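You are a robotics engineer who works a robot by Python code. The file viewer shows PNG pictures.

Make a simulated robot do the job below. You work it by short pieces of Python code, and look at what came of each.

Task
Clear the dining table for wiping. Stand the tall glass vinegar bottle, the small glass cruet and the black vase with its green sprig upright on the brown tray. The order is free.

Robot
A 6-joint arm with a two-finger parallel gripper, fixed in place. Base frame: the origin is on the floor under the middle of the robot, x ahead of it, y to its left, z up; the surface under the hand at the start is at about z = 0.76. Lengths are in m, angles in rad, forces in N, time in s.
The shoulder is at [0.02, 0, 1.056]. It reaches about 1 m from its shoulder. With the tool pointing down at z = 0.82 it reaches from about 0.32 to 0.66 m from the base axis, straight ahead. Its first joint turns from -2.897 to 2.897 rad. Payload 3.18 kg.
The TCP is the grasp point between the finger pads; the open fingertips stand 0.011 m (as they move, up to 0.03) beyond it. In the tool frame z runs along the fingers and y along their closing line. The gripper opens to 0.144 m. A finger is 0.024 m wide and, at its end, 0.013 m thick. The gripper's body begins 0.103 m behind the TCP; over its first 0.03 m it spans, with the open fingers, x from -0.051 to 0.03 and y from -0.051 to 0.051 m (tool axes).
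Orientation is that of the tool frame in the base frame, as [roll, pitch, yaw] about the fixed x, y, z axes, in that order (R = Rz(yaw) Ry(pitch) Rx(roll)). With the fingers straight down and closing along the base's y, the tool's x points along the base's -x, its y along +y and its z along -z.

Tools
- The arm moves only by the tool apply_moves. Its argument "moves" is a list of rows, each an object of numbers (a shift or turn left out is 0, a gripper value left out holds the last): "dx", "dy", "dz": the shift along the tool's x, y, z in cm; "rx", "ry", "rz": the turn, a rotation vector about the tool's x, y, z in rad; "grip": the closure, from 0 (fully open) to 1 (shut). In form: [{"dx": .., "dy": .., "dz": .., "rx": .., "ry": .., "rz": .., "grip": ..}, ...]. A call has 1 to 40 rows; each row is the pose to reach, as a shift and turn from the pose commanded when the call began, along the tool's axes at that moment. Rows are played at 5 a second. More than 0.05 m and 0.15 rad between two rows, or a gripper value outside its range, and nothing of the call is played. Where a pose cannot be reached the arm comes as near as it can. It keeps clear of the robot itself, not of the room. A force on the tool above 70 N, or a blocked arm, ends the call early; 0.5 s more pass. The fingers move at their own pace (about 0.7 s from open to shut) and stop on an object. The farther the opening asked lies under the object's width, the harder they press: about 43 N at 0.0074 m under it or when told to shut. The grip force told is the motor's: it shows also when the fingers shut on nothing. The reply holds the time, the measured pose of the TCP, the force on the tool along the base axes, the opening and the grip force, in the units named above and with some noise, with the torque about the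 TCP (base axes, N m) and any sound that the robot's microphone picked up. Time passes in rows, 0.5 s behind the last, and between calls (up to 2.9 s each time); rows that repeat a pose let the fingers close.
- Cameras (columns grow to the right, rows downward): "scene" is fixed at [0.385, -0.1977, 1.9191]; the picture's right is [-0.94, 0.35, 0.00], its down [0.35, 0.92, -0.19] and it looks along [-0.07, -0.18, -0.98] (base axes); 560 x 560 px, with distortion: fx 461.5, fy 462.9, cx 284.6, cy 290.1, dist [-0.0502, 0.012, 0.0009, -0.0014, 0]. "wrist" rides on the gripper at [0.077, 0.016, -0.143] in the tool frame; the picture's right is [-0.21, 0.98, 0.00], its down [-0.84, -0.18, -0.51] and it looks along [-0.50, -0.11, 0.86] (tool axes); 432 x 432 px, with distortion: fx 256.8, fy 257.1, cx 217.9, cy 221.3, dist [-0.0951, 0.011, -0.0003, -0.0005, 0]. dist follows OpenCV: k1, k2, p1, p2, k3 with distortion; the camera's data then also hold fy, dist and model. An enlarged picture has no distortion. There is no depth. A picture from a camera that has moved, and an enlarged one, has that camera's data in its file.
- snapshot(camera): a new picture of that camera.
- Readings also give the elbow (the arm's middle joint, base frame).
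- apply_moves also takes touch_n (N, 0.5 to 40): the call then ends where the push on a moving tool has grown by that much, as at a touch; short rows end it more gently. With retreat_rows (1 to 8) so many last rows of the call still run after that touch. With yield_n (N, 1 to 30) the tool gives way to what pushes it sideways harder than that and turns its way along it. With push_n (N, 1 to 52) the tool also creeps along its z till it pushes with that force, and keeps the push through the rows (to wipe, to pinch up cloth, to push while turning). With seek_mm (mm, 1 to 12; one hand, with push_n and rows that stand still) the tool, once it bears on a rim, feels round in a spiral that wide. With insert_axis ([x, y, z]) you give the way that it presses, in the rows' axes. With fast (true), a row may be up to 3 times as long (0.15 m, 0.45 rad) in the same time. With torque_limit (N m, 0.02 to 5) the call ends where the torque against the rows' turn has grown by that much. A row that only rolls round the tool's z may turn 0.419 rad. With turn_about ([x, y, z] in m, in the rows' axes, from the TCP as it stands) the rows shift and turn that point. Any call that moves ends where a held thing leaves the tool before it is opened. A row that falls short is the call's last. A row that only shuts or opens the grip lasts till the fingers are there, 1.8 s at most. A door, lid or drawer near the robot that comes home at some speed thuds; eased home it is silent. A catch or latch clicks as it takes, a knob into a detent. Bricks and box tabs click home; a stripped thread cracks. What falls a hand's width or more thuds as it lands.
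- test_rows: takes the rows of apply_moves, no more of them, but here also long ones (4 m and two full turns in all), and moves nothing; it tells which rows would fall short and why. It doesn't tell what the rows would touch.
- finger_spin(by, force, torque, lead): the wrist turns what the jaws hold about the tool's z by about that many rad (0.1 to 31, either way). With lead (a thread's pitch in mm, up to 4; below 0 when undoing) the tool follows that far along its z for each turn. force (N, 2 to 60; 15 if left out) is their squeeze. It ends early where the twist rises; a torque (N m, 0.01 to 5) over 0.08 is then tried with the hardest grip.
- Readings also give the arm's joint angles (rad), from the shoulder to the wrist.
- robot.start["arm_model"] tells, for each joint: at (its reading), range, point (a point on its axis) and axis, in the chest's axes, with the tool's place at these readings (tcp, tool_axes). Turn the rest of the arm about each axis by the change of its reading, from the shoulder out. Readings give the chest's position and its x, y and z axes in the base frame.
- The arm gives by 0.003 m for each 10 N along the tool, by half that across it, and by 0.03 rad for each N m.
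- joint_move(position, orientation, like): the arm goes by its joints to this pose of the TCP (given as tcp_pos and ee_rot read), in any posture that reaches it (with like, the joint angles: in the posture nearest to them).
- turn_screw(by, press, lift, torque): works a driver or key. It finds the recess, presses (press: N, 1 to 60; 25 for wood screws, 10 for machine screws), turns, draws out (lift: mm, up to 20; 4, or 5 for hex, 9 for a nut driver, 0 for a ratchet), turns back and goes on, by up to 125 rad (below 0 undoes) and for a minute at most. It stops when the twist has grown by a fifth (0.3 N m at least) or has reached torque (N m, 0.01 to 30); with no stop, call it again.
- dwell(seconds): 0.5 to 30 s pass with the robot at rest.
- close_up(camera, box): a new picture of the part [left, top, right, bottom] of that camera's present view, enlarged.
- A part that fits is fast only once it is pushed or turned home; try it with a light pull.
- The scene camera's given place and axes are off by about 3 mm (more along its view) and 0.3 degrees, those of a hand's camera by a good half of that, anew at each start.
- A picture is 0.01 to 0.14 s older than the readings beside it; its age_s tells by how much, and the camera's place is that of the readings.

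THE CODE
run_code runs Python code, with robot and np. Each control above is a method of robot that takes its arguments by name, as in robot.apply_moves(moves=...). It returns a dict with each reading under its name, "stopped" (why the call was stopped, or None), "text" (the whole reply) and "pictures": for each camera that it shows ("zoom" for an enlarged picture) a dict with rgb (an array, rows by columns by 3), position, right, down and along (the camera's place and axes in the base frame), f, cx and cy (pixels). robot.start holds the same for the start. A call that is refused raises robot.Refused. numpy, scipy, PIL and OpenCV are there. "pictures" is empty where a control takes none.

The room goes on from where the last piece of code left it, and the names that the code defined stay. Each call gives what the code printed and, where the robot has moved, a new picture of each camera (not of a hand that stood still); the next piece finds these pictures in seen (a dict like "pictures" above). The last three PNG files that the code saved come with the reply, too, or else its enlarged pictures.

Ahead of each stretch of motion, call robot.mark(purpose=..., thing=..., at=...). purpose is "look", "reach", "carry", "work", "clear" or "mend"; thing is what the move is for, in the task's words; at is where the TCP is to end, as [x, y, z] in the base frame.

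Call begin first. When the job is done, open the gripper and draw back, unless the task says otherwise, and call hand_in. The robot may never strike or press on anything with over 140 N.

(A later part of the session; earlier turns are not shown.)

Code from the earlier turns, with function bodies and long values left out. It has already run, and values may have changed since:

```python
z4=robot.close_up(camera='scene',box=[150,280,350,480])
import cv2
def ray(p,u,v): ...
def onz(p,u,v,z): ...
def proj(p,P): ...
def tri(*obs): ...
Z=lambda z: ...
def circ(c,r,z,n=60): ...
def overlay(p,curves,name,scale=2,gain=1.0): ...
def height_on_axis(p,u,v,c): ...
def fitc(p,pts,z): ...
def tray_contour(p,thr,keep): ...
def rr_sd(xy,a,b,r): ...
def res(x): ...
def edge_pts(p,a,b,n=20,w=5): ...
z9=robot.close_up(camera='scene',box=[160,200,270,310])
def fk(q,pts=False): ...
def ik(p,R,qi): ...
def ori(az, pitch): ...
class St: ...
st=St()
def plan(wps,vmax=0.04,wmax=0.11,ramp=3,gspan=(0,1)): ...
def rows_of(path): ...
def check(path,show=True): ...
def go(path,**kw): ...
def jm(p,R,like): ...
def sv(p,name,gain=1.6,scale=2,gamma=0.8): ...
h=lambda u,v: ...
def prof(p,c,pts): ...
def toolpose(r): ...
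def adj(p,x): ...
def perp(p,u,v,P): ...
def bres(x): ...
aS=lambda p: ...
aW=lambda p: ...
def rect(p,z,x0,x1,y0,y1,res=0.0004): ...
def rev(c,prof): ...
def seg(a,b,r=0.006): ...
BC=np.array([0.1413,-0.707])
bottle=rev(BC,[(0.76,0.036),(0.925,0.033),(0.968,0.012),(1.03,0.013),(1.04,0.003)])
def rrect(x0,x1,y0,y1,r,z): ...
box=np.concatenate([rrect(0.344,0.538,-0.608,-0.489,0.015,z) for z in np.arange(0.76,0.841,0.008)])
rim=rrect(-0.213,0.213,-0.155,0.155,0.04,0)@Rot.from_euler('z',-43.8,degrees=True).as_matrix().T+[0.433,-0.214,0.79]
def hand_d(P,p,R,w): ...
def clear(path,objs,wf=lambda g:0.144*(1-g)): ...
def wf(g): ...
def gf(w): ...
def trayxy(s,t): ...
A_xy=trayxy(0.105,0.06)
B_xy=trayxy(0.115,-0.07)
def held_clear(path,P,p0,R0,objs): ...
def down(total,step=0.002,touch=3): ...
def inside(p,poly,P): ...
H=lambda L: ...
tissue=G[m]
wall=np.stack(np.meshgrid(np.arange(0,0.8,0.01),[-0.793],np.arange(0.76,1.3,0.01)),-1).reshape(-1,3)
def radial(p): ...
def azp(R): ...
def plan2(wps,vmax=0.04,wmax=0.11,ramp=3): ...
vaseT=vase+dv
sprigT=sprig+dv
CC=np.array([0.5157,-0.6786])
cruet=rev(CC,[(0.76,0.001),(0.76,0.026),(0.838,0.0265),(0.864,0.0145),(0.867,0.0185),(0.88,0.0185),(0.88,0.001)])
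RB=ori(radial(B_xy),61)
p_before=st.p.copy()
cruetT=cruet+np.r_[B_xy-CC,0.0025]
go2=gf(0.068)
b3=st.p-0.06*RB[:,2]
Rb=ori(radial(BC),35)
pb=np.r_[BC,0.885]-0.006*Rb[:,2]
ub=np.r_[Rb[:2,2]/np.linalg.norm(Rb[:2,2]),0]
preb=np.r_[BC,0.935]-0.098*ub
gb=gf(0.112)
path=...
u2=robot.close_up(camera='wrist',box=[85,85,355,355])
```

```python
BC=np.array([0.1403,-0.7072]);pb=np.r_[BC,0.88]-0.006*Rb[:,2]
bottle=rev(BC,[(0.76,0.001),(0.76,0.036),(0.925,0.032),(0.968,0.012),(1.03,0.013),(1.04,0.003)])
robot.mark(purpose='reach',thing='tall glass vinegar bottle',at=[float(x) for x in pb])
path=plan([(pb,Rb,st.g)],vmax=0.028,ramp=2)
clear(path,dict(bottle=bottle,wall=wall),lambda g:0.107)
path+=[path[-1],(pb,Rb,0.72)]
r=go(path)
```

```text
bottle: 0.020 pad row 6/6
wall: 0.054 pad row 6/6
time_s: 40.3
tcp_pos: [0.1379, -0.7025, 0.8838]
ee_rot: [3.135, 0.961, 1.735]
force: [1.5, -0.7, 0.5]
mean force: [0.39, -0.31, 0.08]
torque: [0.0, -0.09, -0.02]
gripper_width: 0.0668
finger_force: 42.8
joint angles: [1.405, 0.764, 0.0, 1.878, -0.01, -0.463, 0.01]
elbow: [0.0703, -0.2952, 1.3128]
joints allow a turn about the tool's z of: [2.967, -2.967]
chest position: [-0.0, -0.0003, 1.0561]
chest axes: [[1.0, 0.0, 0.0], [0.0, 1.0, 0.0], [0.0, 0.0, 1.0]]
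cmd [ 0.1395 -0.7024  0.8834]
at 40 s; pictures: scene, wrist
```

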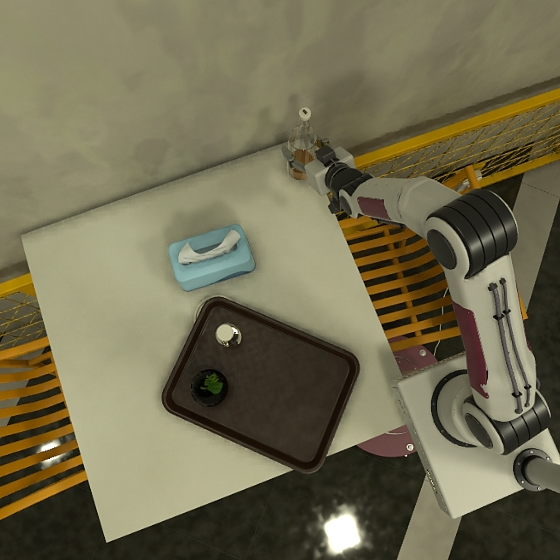

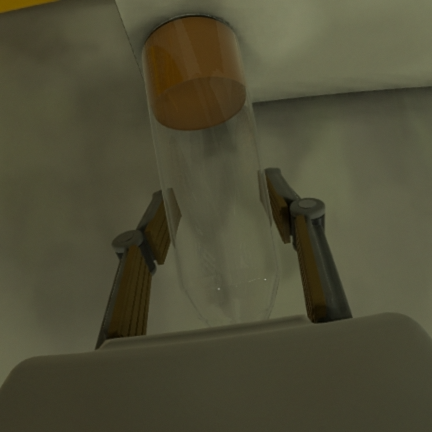

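```python
W6=seen['wrist'];g=st.g;pbg=st.p.copy()
RC=ori(-88,35);C_xy=trayxy(-0.03,-0.015);pC=np.r_[C_xy-0.006*RC[:2,2],pbg[2]+0.018]
path=plan([(pbg+[0,0.003,0.035],Rb,g),(np.array([0.175,-0.63,0.955]),ori(-83,35),g),(np.array([0.272,-0.455,0.96]),ori(-89,35),g),(np.array([0.36,-0.29,0.955]),ori(-90,35),g),(pC+[-0.005,-0.01,0.028],RC,g),(pC,RC,g)],vmax=0.032,ramp=3)
check(path);clear(path,dict(box=box,tissue=tissue,vase=vaseT,sprig=sprigT,cruet=cruetT),lambda g:0.067);held_clear(path,bottle,pbg,Rb,dict(box=box,tissue=tissue,rim=rim,vase=vaseT,cruet=cruetT))
clear([(pC-[0,0,0.015],RC,0)],dict(vase=vaseT,sprig=sprigT,cruet=cruetT,rim=rim),lambda g:0.107)
```

```text
[ 0.1395 -0.7022  0.8914] 0.72 q [ 1.4   0.75  1.88 -0.   -0.45  0.  ] err 0.0 cam [ 0.128  -0.5405  0.9103] wrist [ 0.1  -0.49  1.04]
[ 0.1395 -0.7011  0.9072] 0.72 q [ 1.4   0.71  1.89 -0.   -0.42  0.  ] err 0.0 cam [ 0.128  -0.5394  0.9261] wrist [ 0.1  -0.49  1.06]
[ 0.1418 -0.6932  0.9287] 0.72 q [ 1.39  0.66  1.91  0.02 -0.39 -0.01] err 0.0 cam [ 0.1308 -0.5315  0.9477] wrist [ 0.11 -0.48  1.08]
[ 0.1542 -0.6689  0.9445] 0.72 q [ 1.35  0.59  1.98  0.15 -0.4  -0.1 ] err 0.0 cam [ 0.146  -0.507   0.9634] wrist [ 0.12 -0.45  1.1 ]
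[ 0.1686 -0.6421  0.9533] 0.72 q [ 1.3   0.54  2.06  0.29 -0.43 -0.18] err 0.0 cam [ 0.1635 -0.4801  0.9722] wrist [ 0.14 -0.43  1.11]
[ 0.1834 -0.6142  0.9559] 0.72 q [ 1.23  0.5   2.13  0.42 -0.47 -0.24] err 0.0 cam [ 0.1814 -0.4522  0.9749] wrist [ 0.16 -0.4   1.11]
[ 0.1986 -0.5864  0.9573] 0.72 q [ 1.16  0.47  2.19  0.54 -0.52 -0.3 ] err 0.0 cam [ 0.1999 -0.4244  0.9763] wrist [ 0.18 -0.37  1.11]
[ 0.2141 -0.5588  0.9584] 0.72 q [ 1.09  0.44  2.24  0.66 -0.56 -0.34] err 0.0 cam [ 0.2186 -0.3967  0.9773] wrist [ 0.2  -0.34  1.11]
[ 0.2296 -0.5311  0.9592] 0.72 q [ 1.01  0.42  2.29  0.78 -0.61 -0.37] err 0.0 cam [ 0.2372 -0.3692  0.9781] wrist [ 0.22 -0.31  1.11]
[ 0.2452 -0.5035  0.9597] 0.72 q [ 0.92  0.4   2.33  0.9  -0.65 -0.4 ] err 0.0 cam [ 0.2554 -0.3417  0.9786] wrist [ 0.24 -0.29  1.11]
[ 0.2606 -0.4758  0.9599] 0.72 q [ 0.83  0.38  2.36  1.   -0.69 -0.42] err 0.0 cam [ 0.2729 -0.3142  0.9789] wrist [ 0.26 -0.26  1.11]
[ 0.2758 -0.448   0.96  ] 0.72 q [ 0.74  0.37  2.38  1.1  -0.73 -0.43] err 0.0 cam [ 0.2892 -0.2865  0.9789] wrist [ 0.27 -0.23  1.11]
[ 0.2911 -0.4202  0.9598] 0.72 q [ 0.65  0.36  2.4   1.2  -0.77 -0.44] err 0.0 cam [ 0.3052 -0.2587  0.9787] wrist [ 0.29 -0.2   1.11]
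[ 0.3064 -0.3925  0.9593] 0.72 q [ 0.55  0.36  2.4   1.3  -0.81 -0.45] err 0.0 cam [ 0.3212 -0.231   0.9782] wrist [ 0.3  -0.17  1.11]
[ 0.3216 -0.3646  0.9585] 0.72 q [ 0.45  0.36  2.4   1.4  -0.84 -0.46] err 0.0 cam [ 0.3369 -0.2033  0.9775] wrist [ 0.32 -0.15  1.11]
[ 0.3365 -0.3367  0.9574] 0.72 q [ 0.36  0.37  2.39  1.5  -0.88 -0.46] err 0.0 cam [ 0.3522 -0.1754  0.9764] wrist [ 0.34 -0.12  1.11]
[ 0.351  -0.3085  0.9561] 0.72 q [ 0.27  0.38  2.38  1.59 -0.91 -0.47] err 0.0 cam [ 0.3669 -0.1472  0.975 ] wrist [ 0.35 -0.09  1.11]
[ 0.3647 -0.28    0.9541] 0.72 q [ 0.18  0.4   2.36  1.67 -0.94 -0.47] err 0.0 cam [ 0.3804 -0.1186  0.973 ] wrist [ 0.36 -0.06  1.11]
[ 0.3773 -0.2514  0.9486] 0.72 q [ 0.09  0.42  2.34  1.73 -0.97 -0.46] err 0.0 cam [ 0.391  -0.0899  0.9676] wrist [ 0.37 -0.03  1.1 ]
[ 0.3891 -0.2238  0.9386] 0.72 q [ 0.02  0.46  2.32  1.77 -0.99 -0.44] err 0.0 cam [ 0.4002 -0.0621  0.9576] wrist [ 0.38 -0.01  1.09]
[ 0.3967 -0.2073  0.924 ] 0.72 q [-0.03  0.5   2.31  1.79 -1.   -0.4 ] err 0.0 cam [ 0.4071 -0.0455  0.9429] wrist [0.39 0.01 1.08]
[ 0.3991 -0.2024  0.9092] 0.72 q [-0.04  0.55  2.3   1.78 -0.99 -0.36] err 0.0 cam [ 0.4095 -0.0406  0.9281] wrist [0.39 0.02 1.06]
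[ 0.4    -0.2008  0.9014] 0.72 q [-0.05  0.57  2.3   1.77 -0.99 -0.33] err 0.0 cam [ 0.4104 -0.039   0.9204] wrist [0.39 0.02 1.05]
every row is in reach
box: 0.101 pad row 11/23
tissue: 0.087 pad row 12/23
vase: 0.083 pad row 23/23
sprig: 0.060 pad row 23/23
cruet: 0.071 pad row 17/23
held-box 0.047 row 12/23
held-tissue 0.090 row 12/23
held-rim 0.043 row 17/23
held-vase 0.074 row 23/23
held-cruet 0.056 row 18/23
vase: 0.063 pad row 1/1
sprig: 0.041 pad row 1/1
cruet: 0.104 pad row 1/1
rim: 0.088 cam row 1/1
at 40 s; pictures: scene, wrist
```

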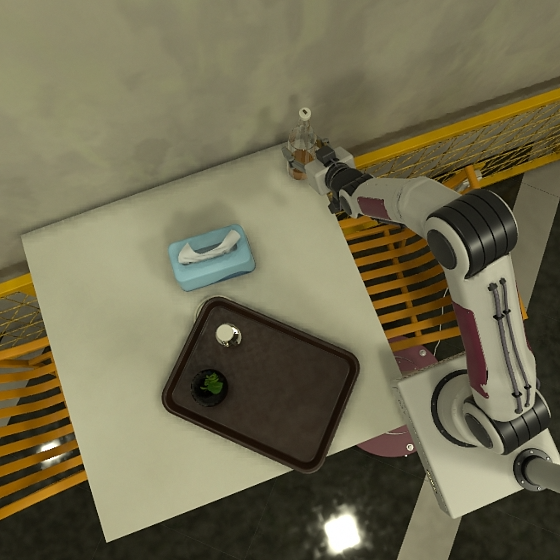

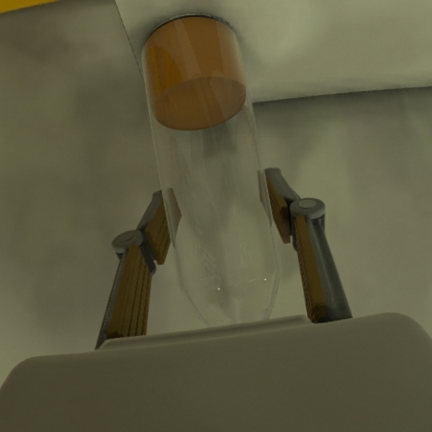

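```python
robot.mark(purpose='carry',thing='tall glass vinegar bottle',at=[float(pC[0]),float(pC[1]),float(pbg[2]+0.003)])
r=go(path)
```

```text
time_s: 45.4
tcp_pos: [0.4016, -0.1993, 0.9032]
ee_rot: [-3.141, 0.961, 1.603]
force: [0.3, 0.5, -5.2]
torque: [0.03, -0.01, 0.0]
gripper_width: 0.0668
finger_force: 43.0
joint angles: [-0.049, 0.565, 0.0, 2.293, 1.777, -0.991, -0.339]
elbow: [0.2595, 0.0106, 1.3689]
joints allow a turn about the tool's z of: [3.316, -2.618]
chest position: [0.0001, -0.0003, 1.0561]
chest axes: [[1.0, 0.0, -0.0001], [0.0, 1.0, 0.0], [0.0001, 0.0, 1.0]]
cmd [ 0.4    -0.2008  0.9014]
at 45 s; pictures: scene, wrist
```

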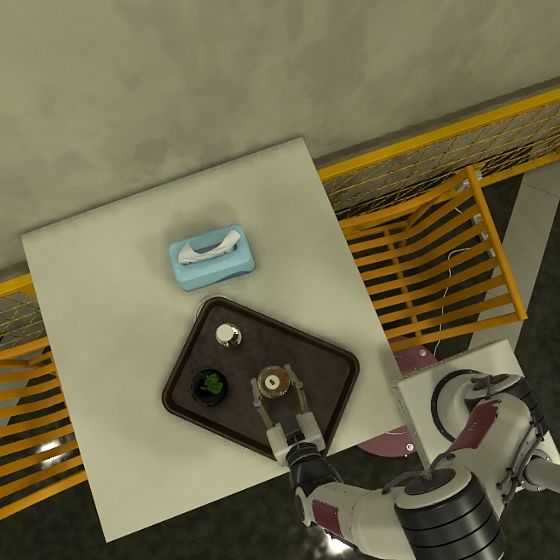

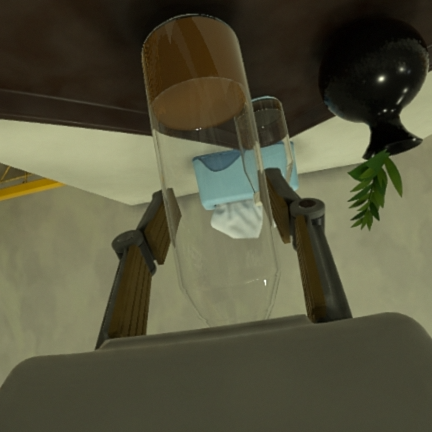

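```python
p_before=st.p.copy()
r=down(0.026,0.002,5)
```

```text
time_s: 47.9
tcp_pos: [0.4, -0.2016, 0.8869]
ee_rot: [3.14, 0.961, 1.604]
force: [0.4, -0.5, -4.1]
torque: [0.04, -0.03, -0.01]
gripper_width: 0.0668
finger_force: 42.3
joint angles: [-0.045, 0.607, 0.0, 2.297, 1.744, -0.981, -0.286]
elbow: [0.2757, 0.0113, 1.3555]
joints allow a turn about the tool's z of: [3.316, -2.618]
chest position: [-0.0, -0.0003, 1.0561]
chest axes: [[1.0, 0.0, 0.0], [0.0, 1.0, 0.0], [0.0, 0.0, 1.0]]
stopped in row 10: the force on the tool changed by as much as was asked; the commanded pose now lies on the row's line, as far along as the tool got
cmd [ 0.4    -0.2016  0.8869]
at 48 s; pictures: scene, wrist
```

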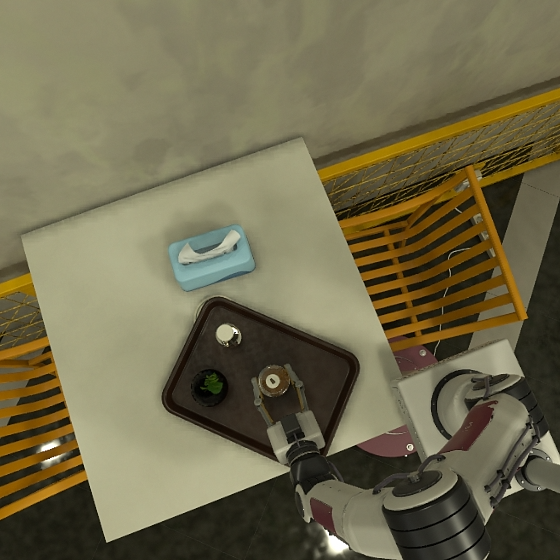

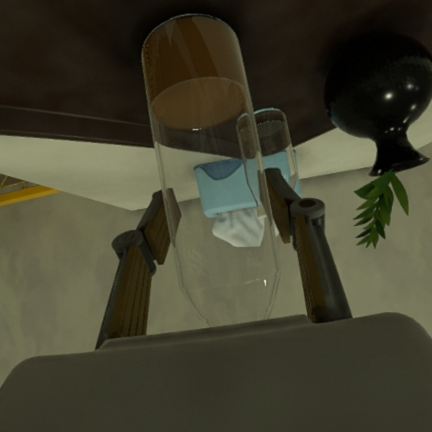

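```python
st.p=np.r_[p_before[:2],0.8869];st.R=RC
r=go([(st.p-[0,0,0.0012],RC,st.g)]*2)
if r['force'][2]>-2.5:
    b4=st.p-0.15*RC[:,2]+[0,0,0.01]
    robot.mark(purpose='clear',thing='tall glass vinegar bottle',at=[float(x) for x in b4])
    st.g=gf(0.105)
    path=[(st.p.copy(),RC,st.g)]+plan([(st.p-0.08*RC[:,2],RC,st.g),(b4,RC,0.0)],vmax=0.035,ramp=2)
    r=go(path)
```

```text
time_s: 48.4
tcp_pos: [0.3996, -0.2015, 0.8869]
ee_rot: [3.137, 0.961, 1.601]
force: [1.3, -0.5, -1.4]
torque: [-0.01, -0.05, 0.03]
gripper_width: 0.0668
finger_force: 42.7
joint angles: [-0.045, 0.607, 0.0, 2.299, 1.742, -0.981, -0.281]
elbow: [0.2764, 0.015, 1.3578]
joints allow a turn about the tool's z of: [3.142, -2.618]
chest position: [-0.0, -0.0003, 1.0561]
chest axes: [[1.0, 0.0, 0.0], [0.0, 1.0, 0.0], [0.0, 0.0, 1.0]]
cmd [ 0.4    -0.2008  0.8857]
time_s: 51.2
tcp_pos: [0.395, -0.0781, 0.9812]
ee_rot: [3.141, 0.956, 1.602]
force: [-0.7, 0.2, 0.3]
torque: [-0.02, -0.01, 0.0]
gripper_width: 0.1438
finger_force: 0.6
joint angles: [-0.363, 0.4, 0.0, 2.201, 2.166, -1.204, -0.548]
elbow: [0.1949, 0.0687, 1.4046]
joints allow a turn about the tool's z of: [3.491, -2.443]
chest position: [-0.0, -0.0003, 1.0561]
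chest axes: [[1.0, 0.0, 0.0], [0.0, 1.0, 0.0], [0.0, 0.0, 1.0]]
cmd [ 0.3957 -0.078   0.9817]
at 51 s; pictures: scene, wrist
```

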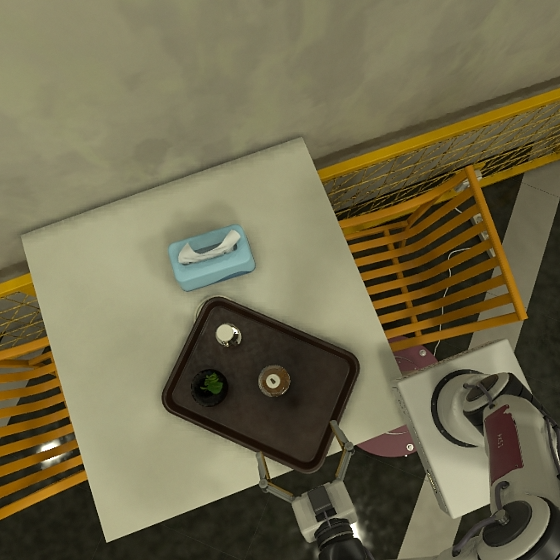

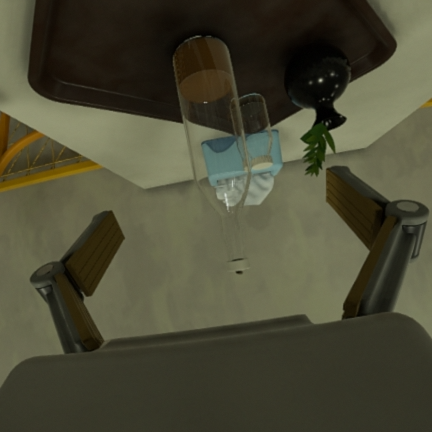

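```python
f1=robot.close_up(camera='scene',box=[150,280,350,480])
f2=robot.close_up(camera='wrist',box=[120,25,380,285])
f3=robot.close_up(camera='scene',box=[160,200,270,310])
cur=[circ(C_xy,r,z) for z,r in [(0.765,0.036),(0.9275,0.032),(1.0325,0.0127)]]+[circ(B_xy,r,z) for z,r in [(0.765,0.026),(0.8815,0.0185)]]+[circ(A_xy,r,z) for z,r in [(0.7995,0.0445),(0.8695,0.023)]]
overlay(aS(Z(f1)),cur,'a.png',2,1.5);overlay(aW(Z(f2)),cur,'b.png',2,1.7)
gr=lambda p:cv2.cvtColor(p['rgb'],cv2.COLOR_RGB2GRAY).astype(np.float32)
print('box shift px',cv2.phaseCorrelate(gr(Z(z9))[120:470,130:490],gr(Z(f3))[120:470,130:490]))
print('tray shift px',cv2.phaseCorrelate(gr(Z(z4))[30:400,20:130],gr(Z(f1))[30:400,20:130]))
```

```text
box shift px ((-0.06666468185954955, 0.018459111578522425), 0.9186321191434507)
tray shift px ((-0.008790433104792328, 0.4998941293597454), 0.9130974754545423)
at 51 s; pictures: a.png, b.png
```

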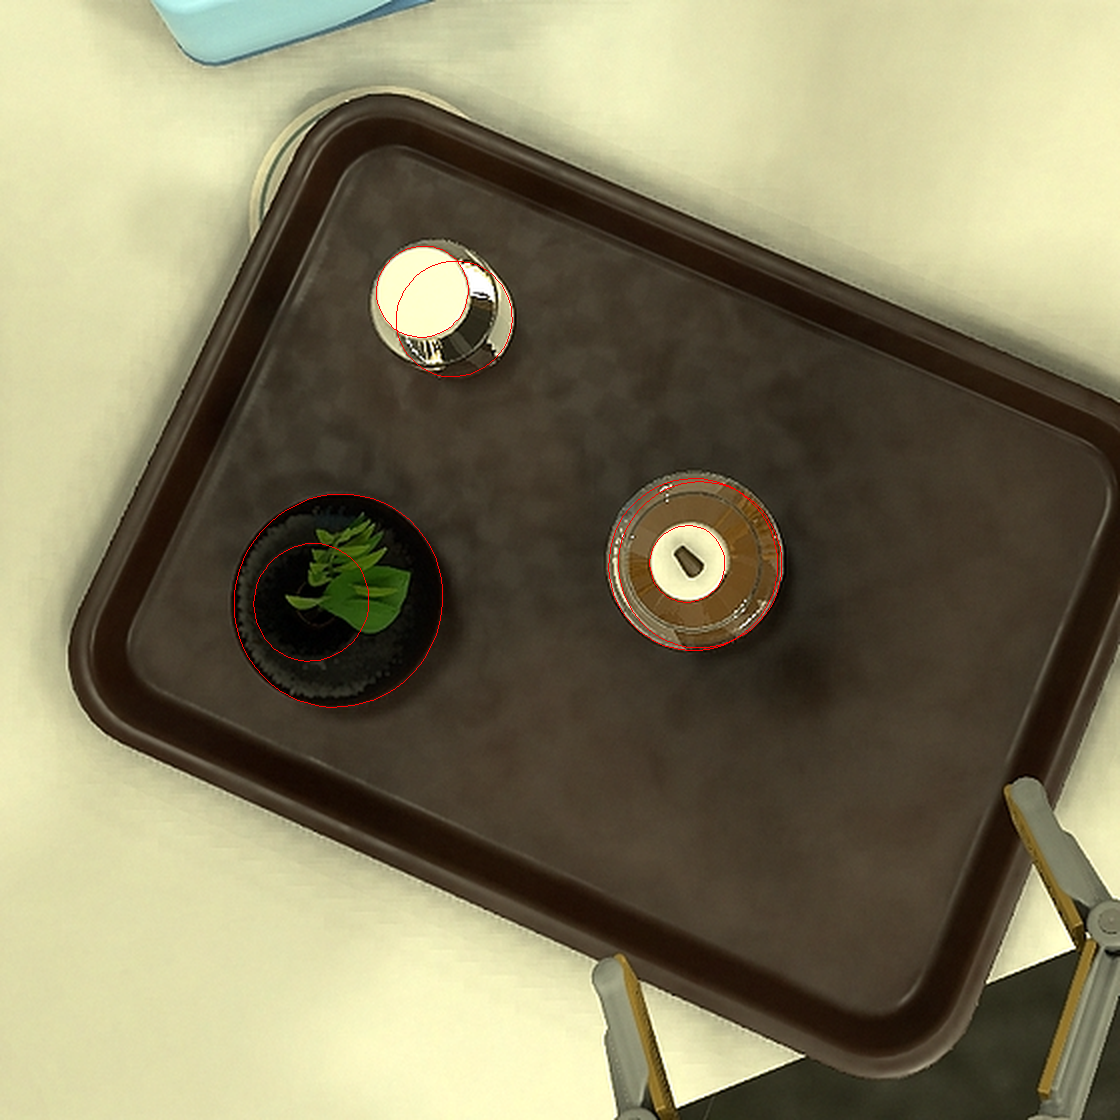

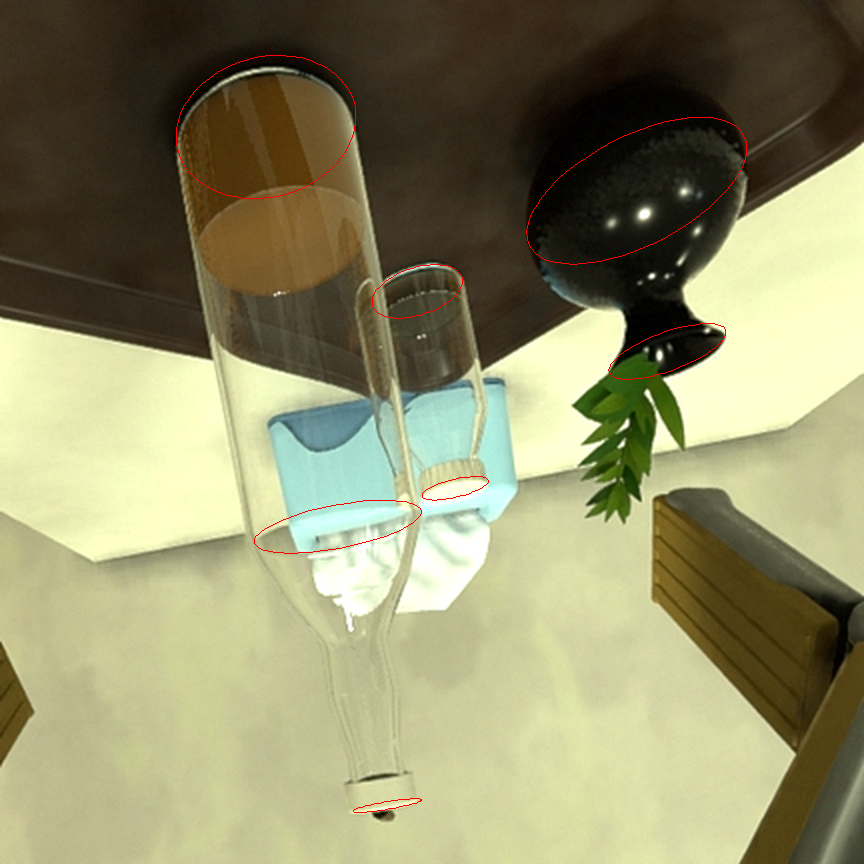

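Request:
hand_in()

```text
Handed in.
```

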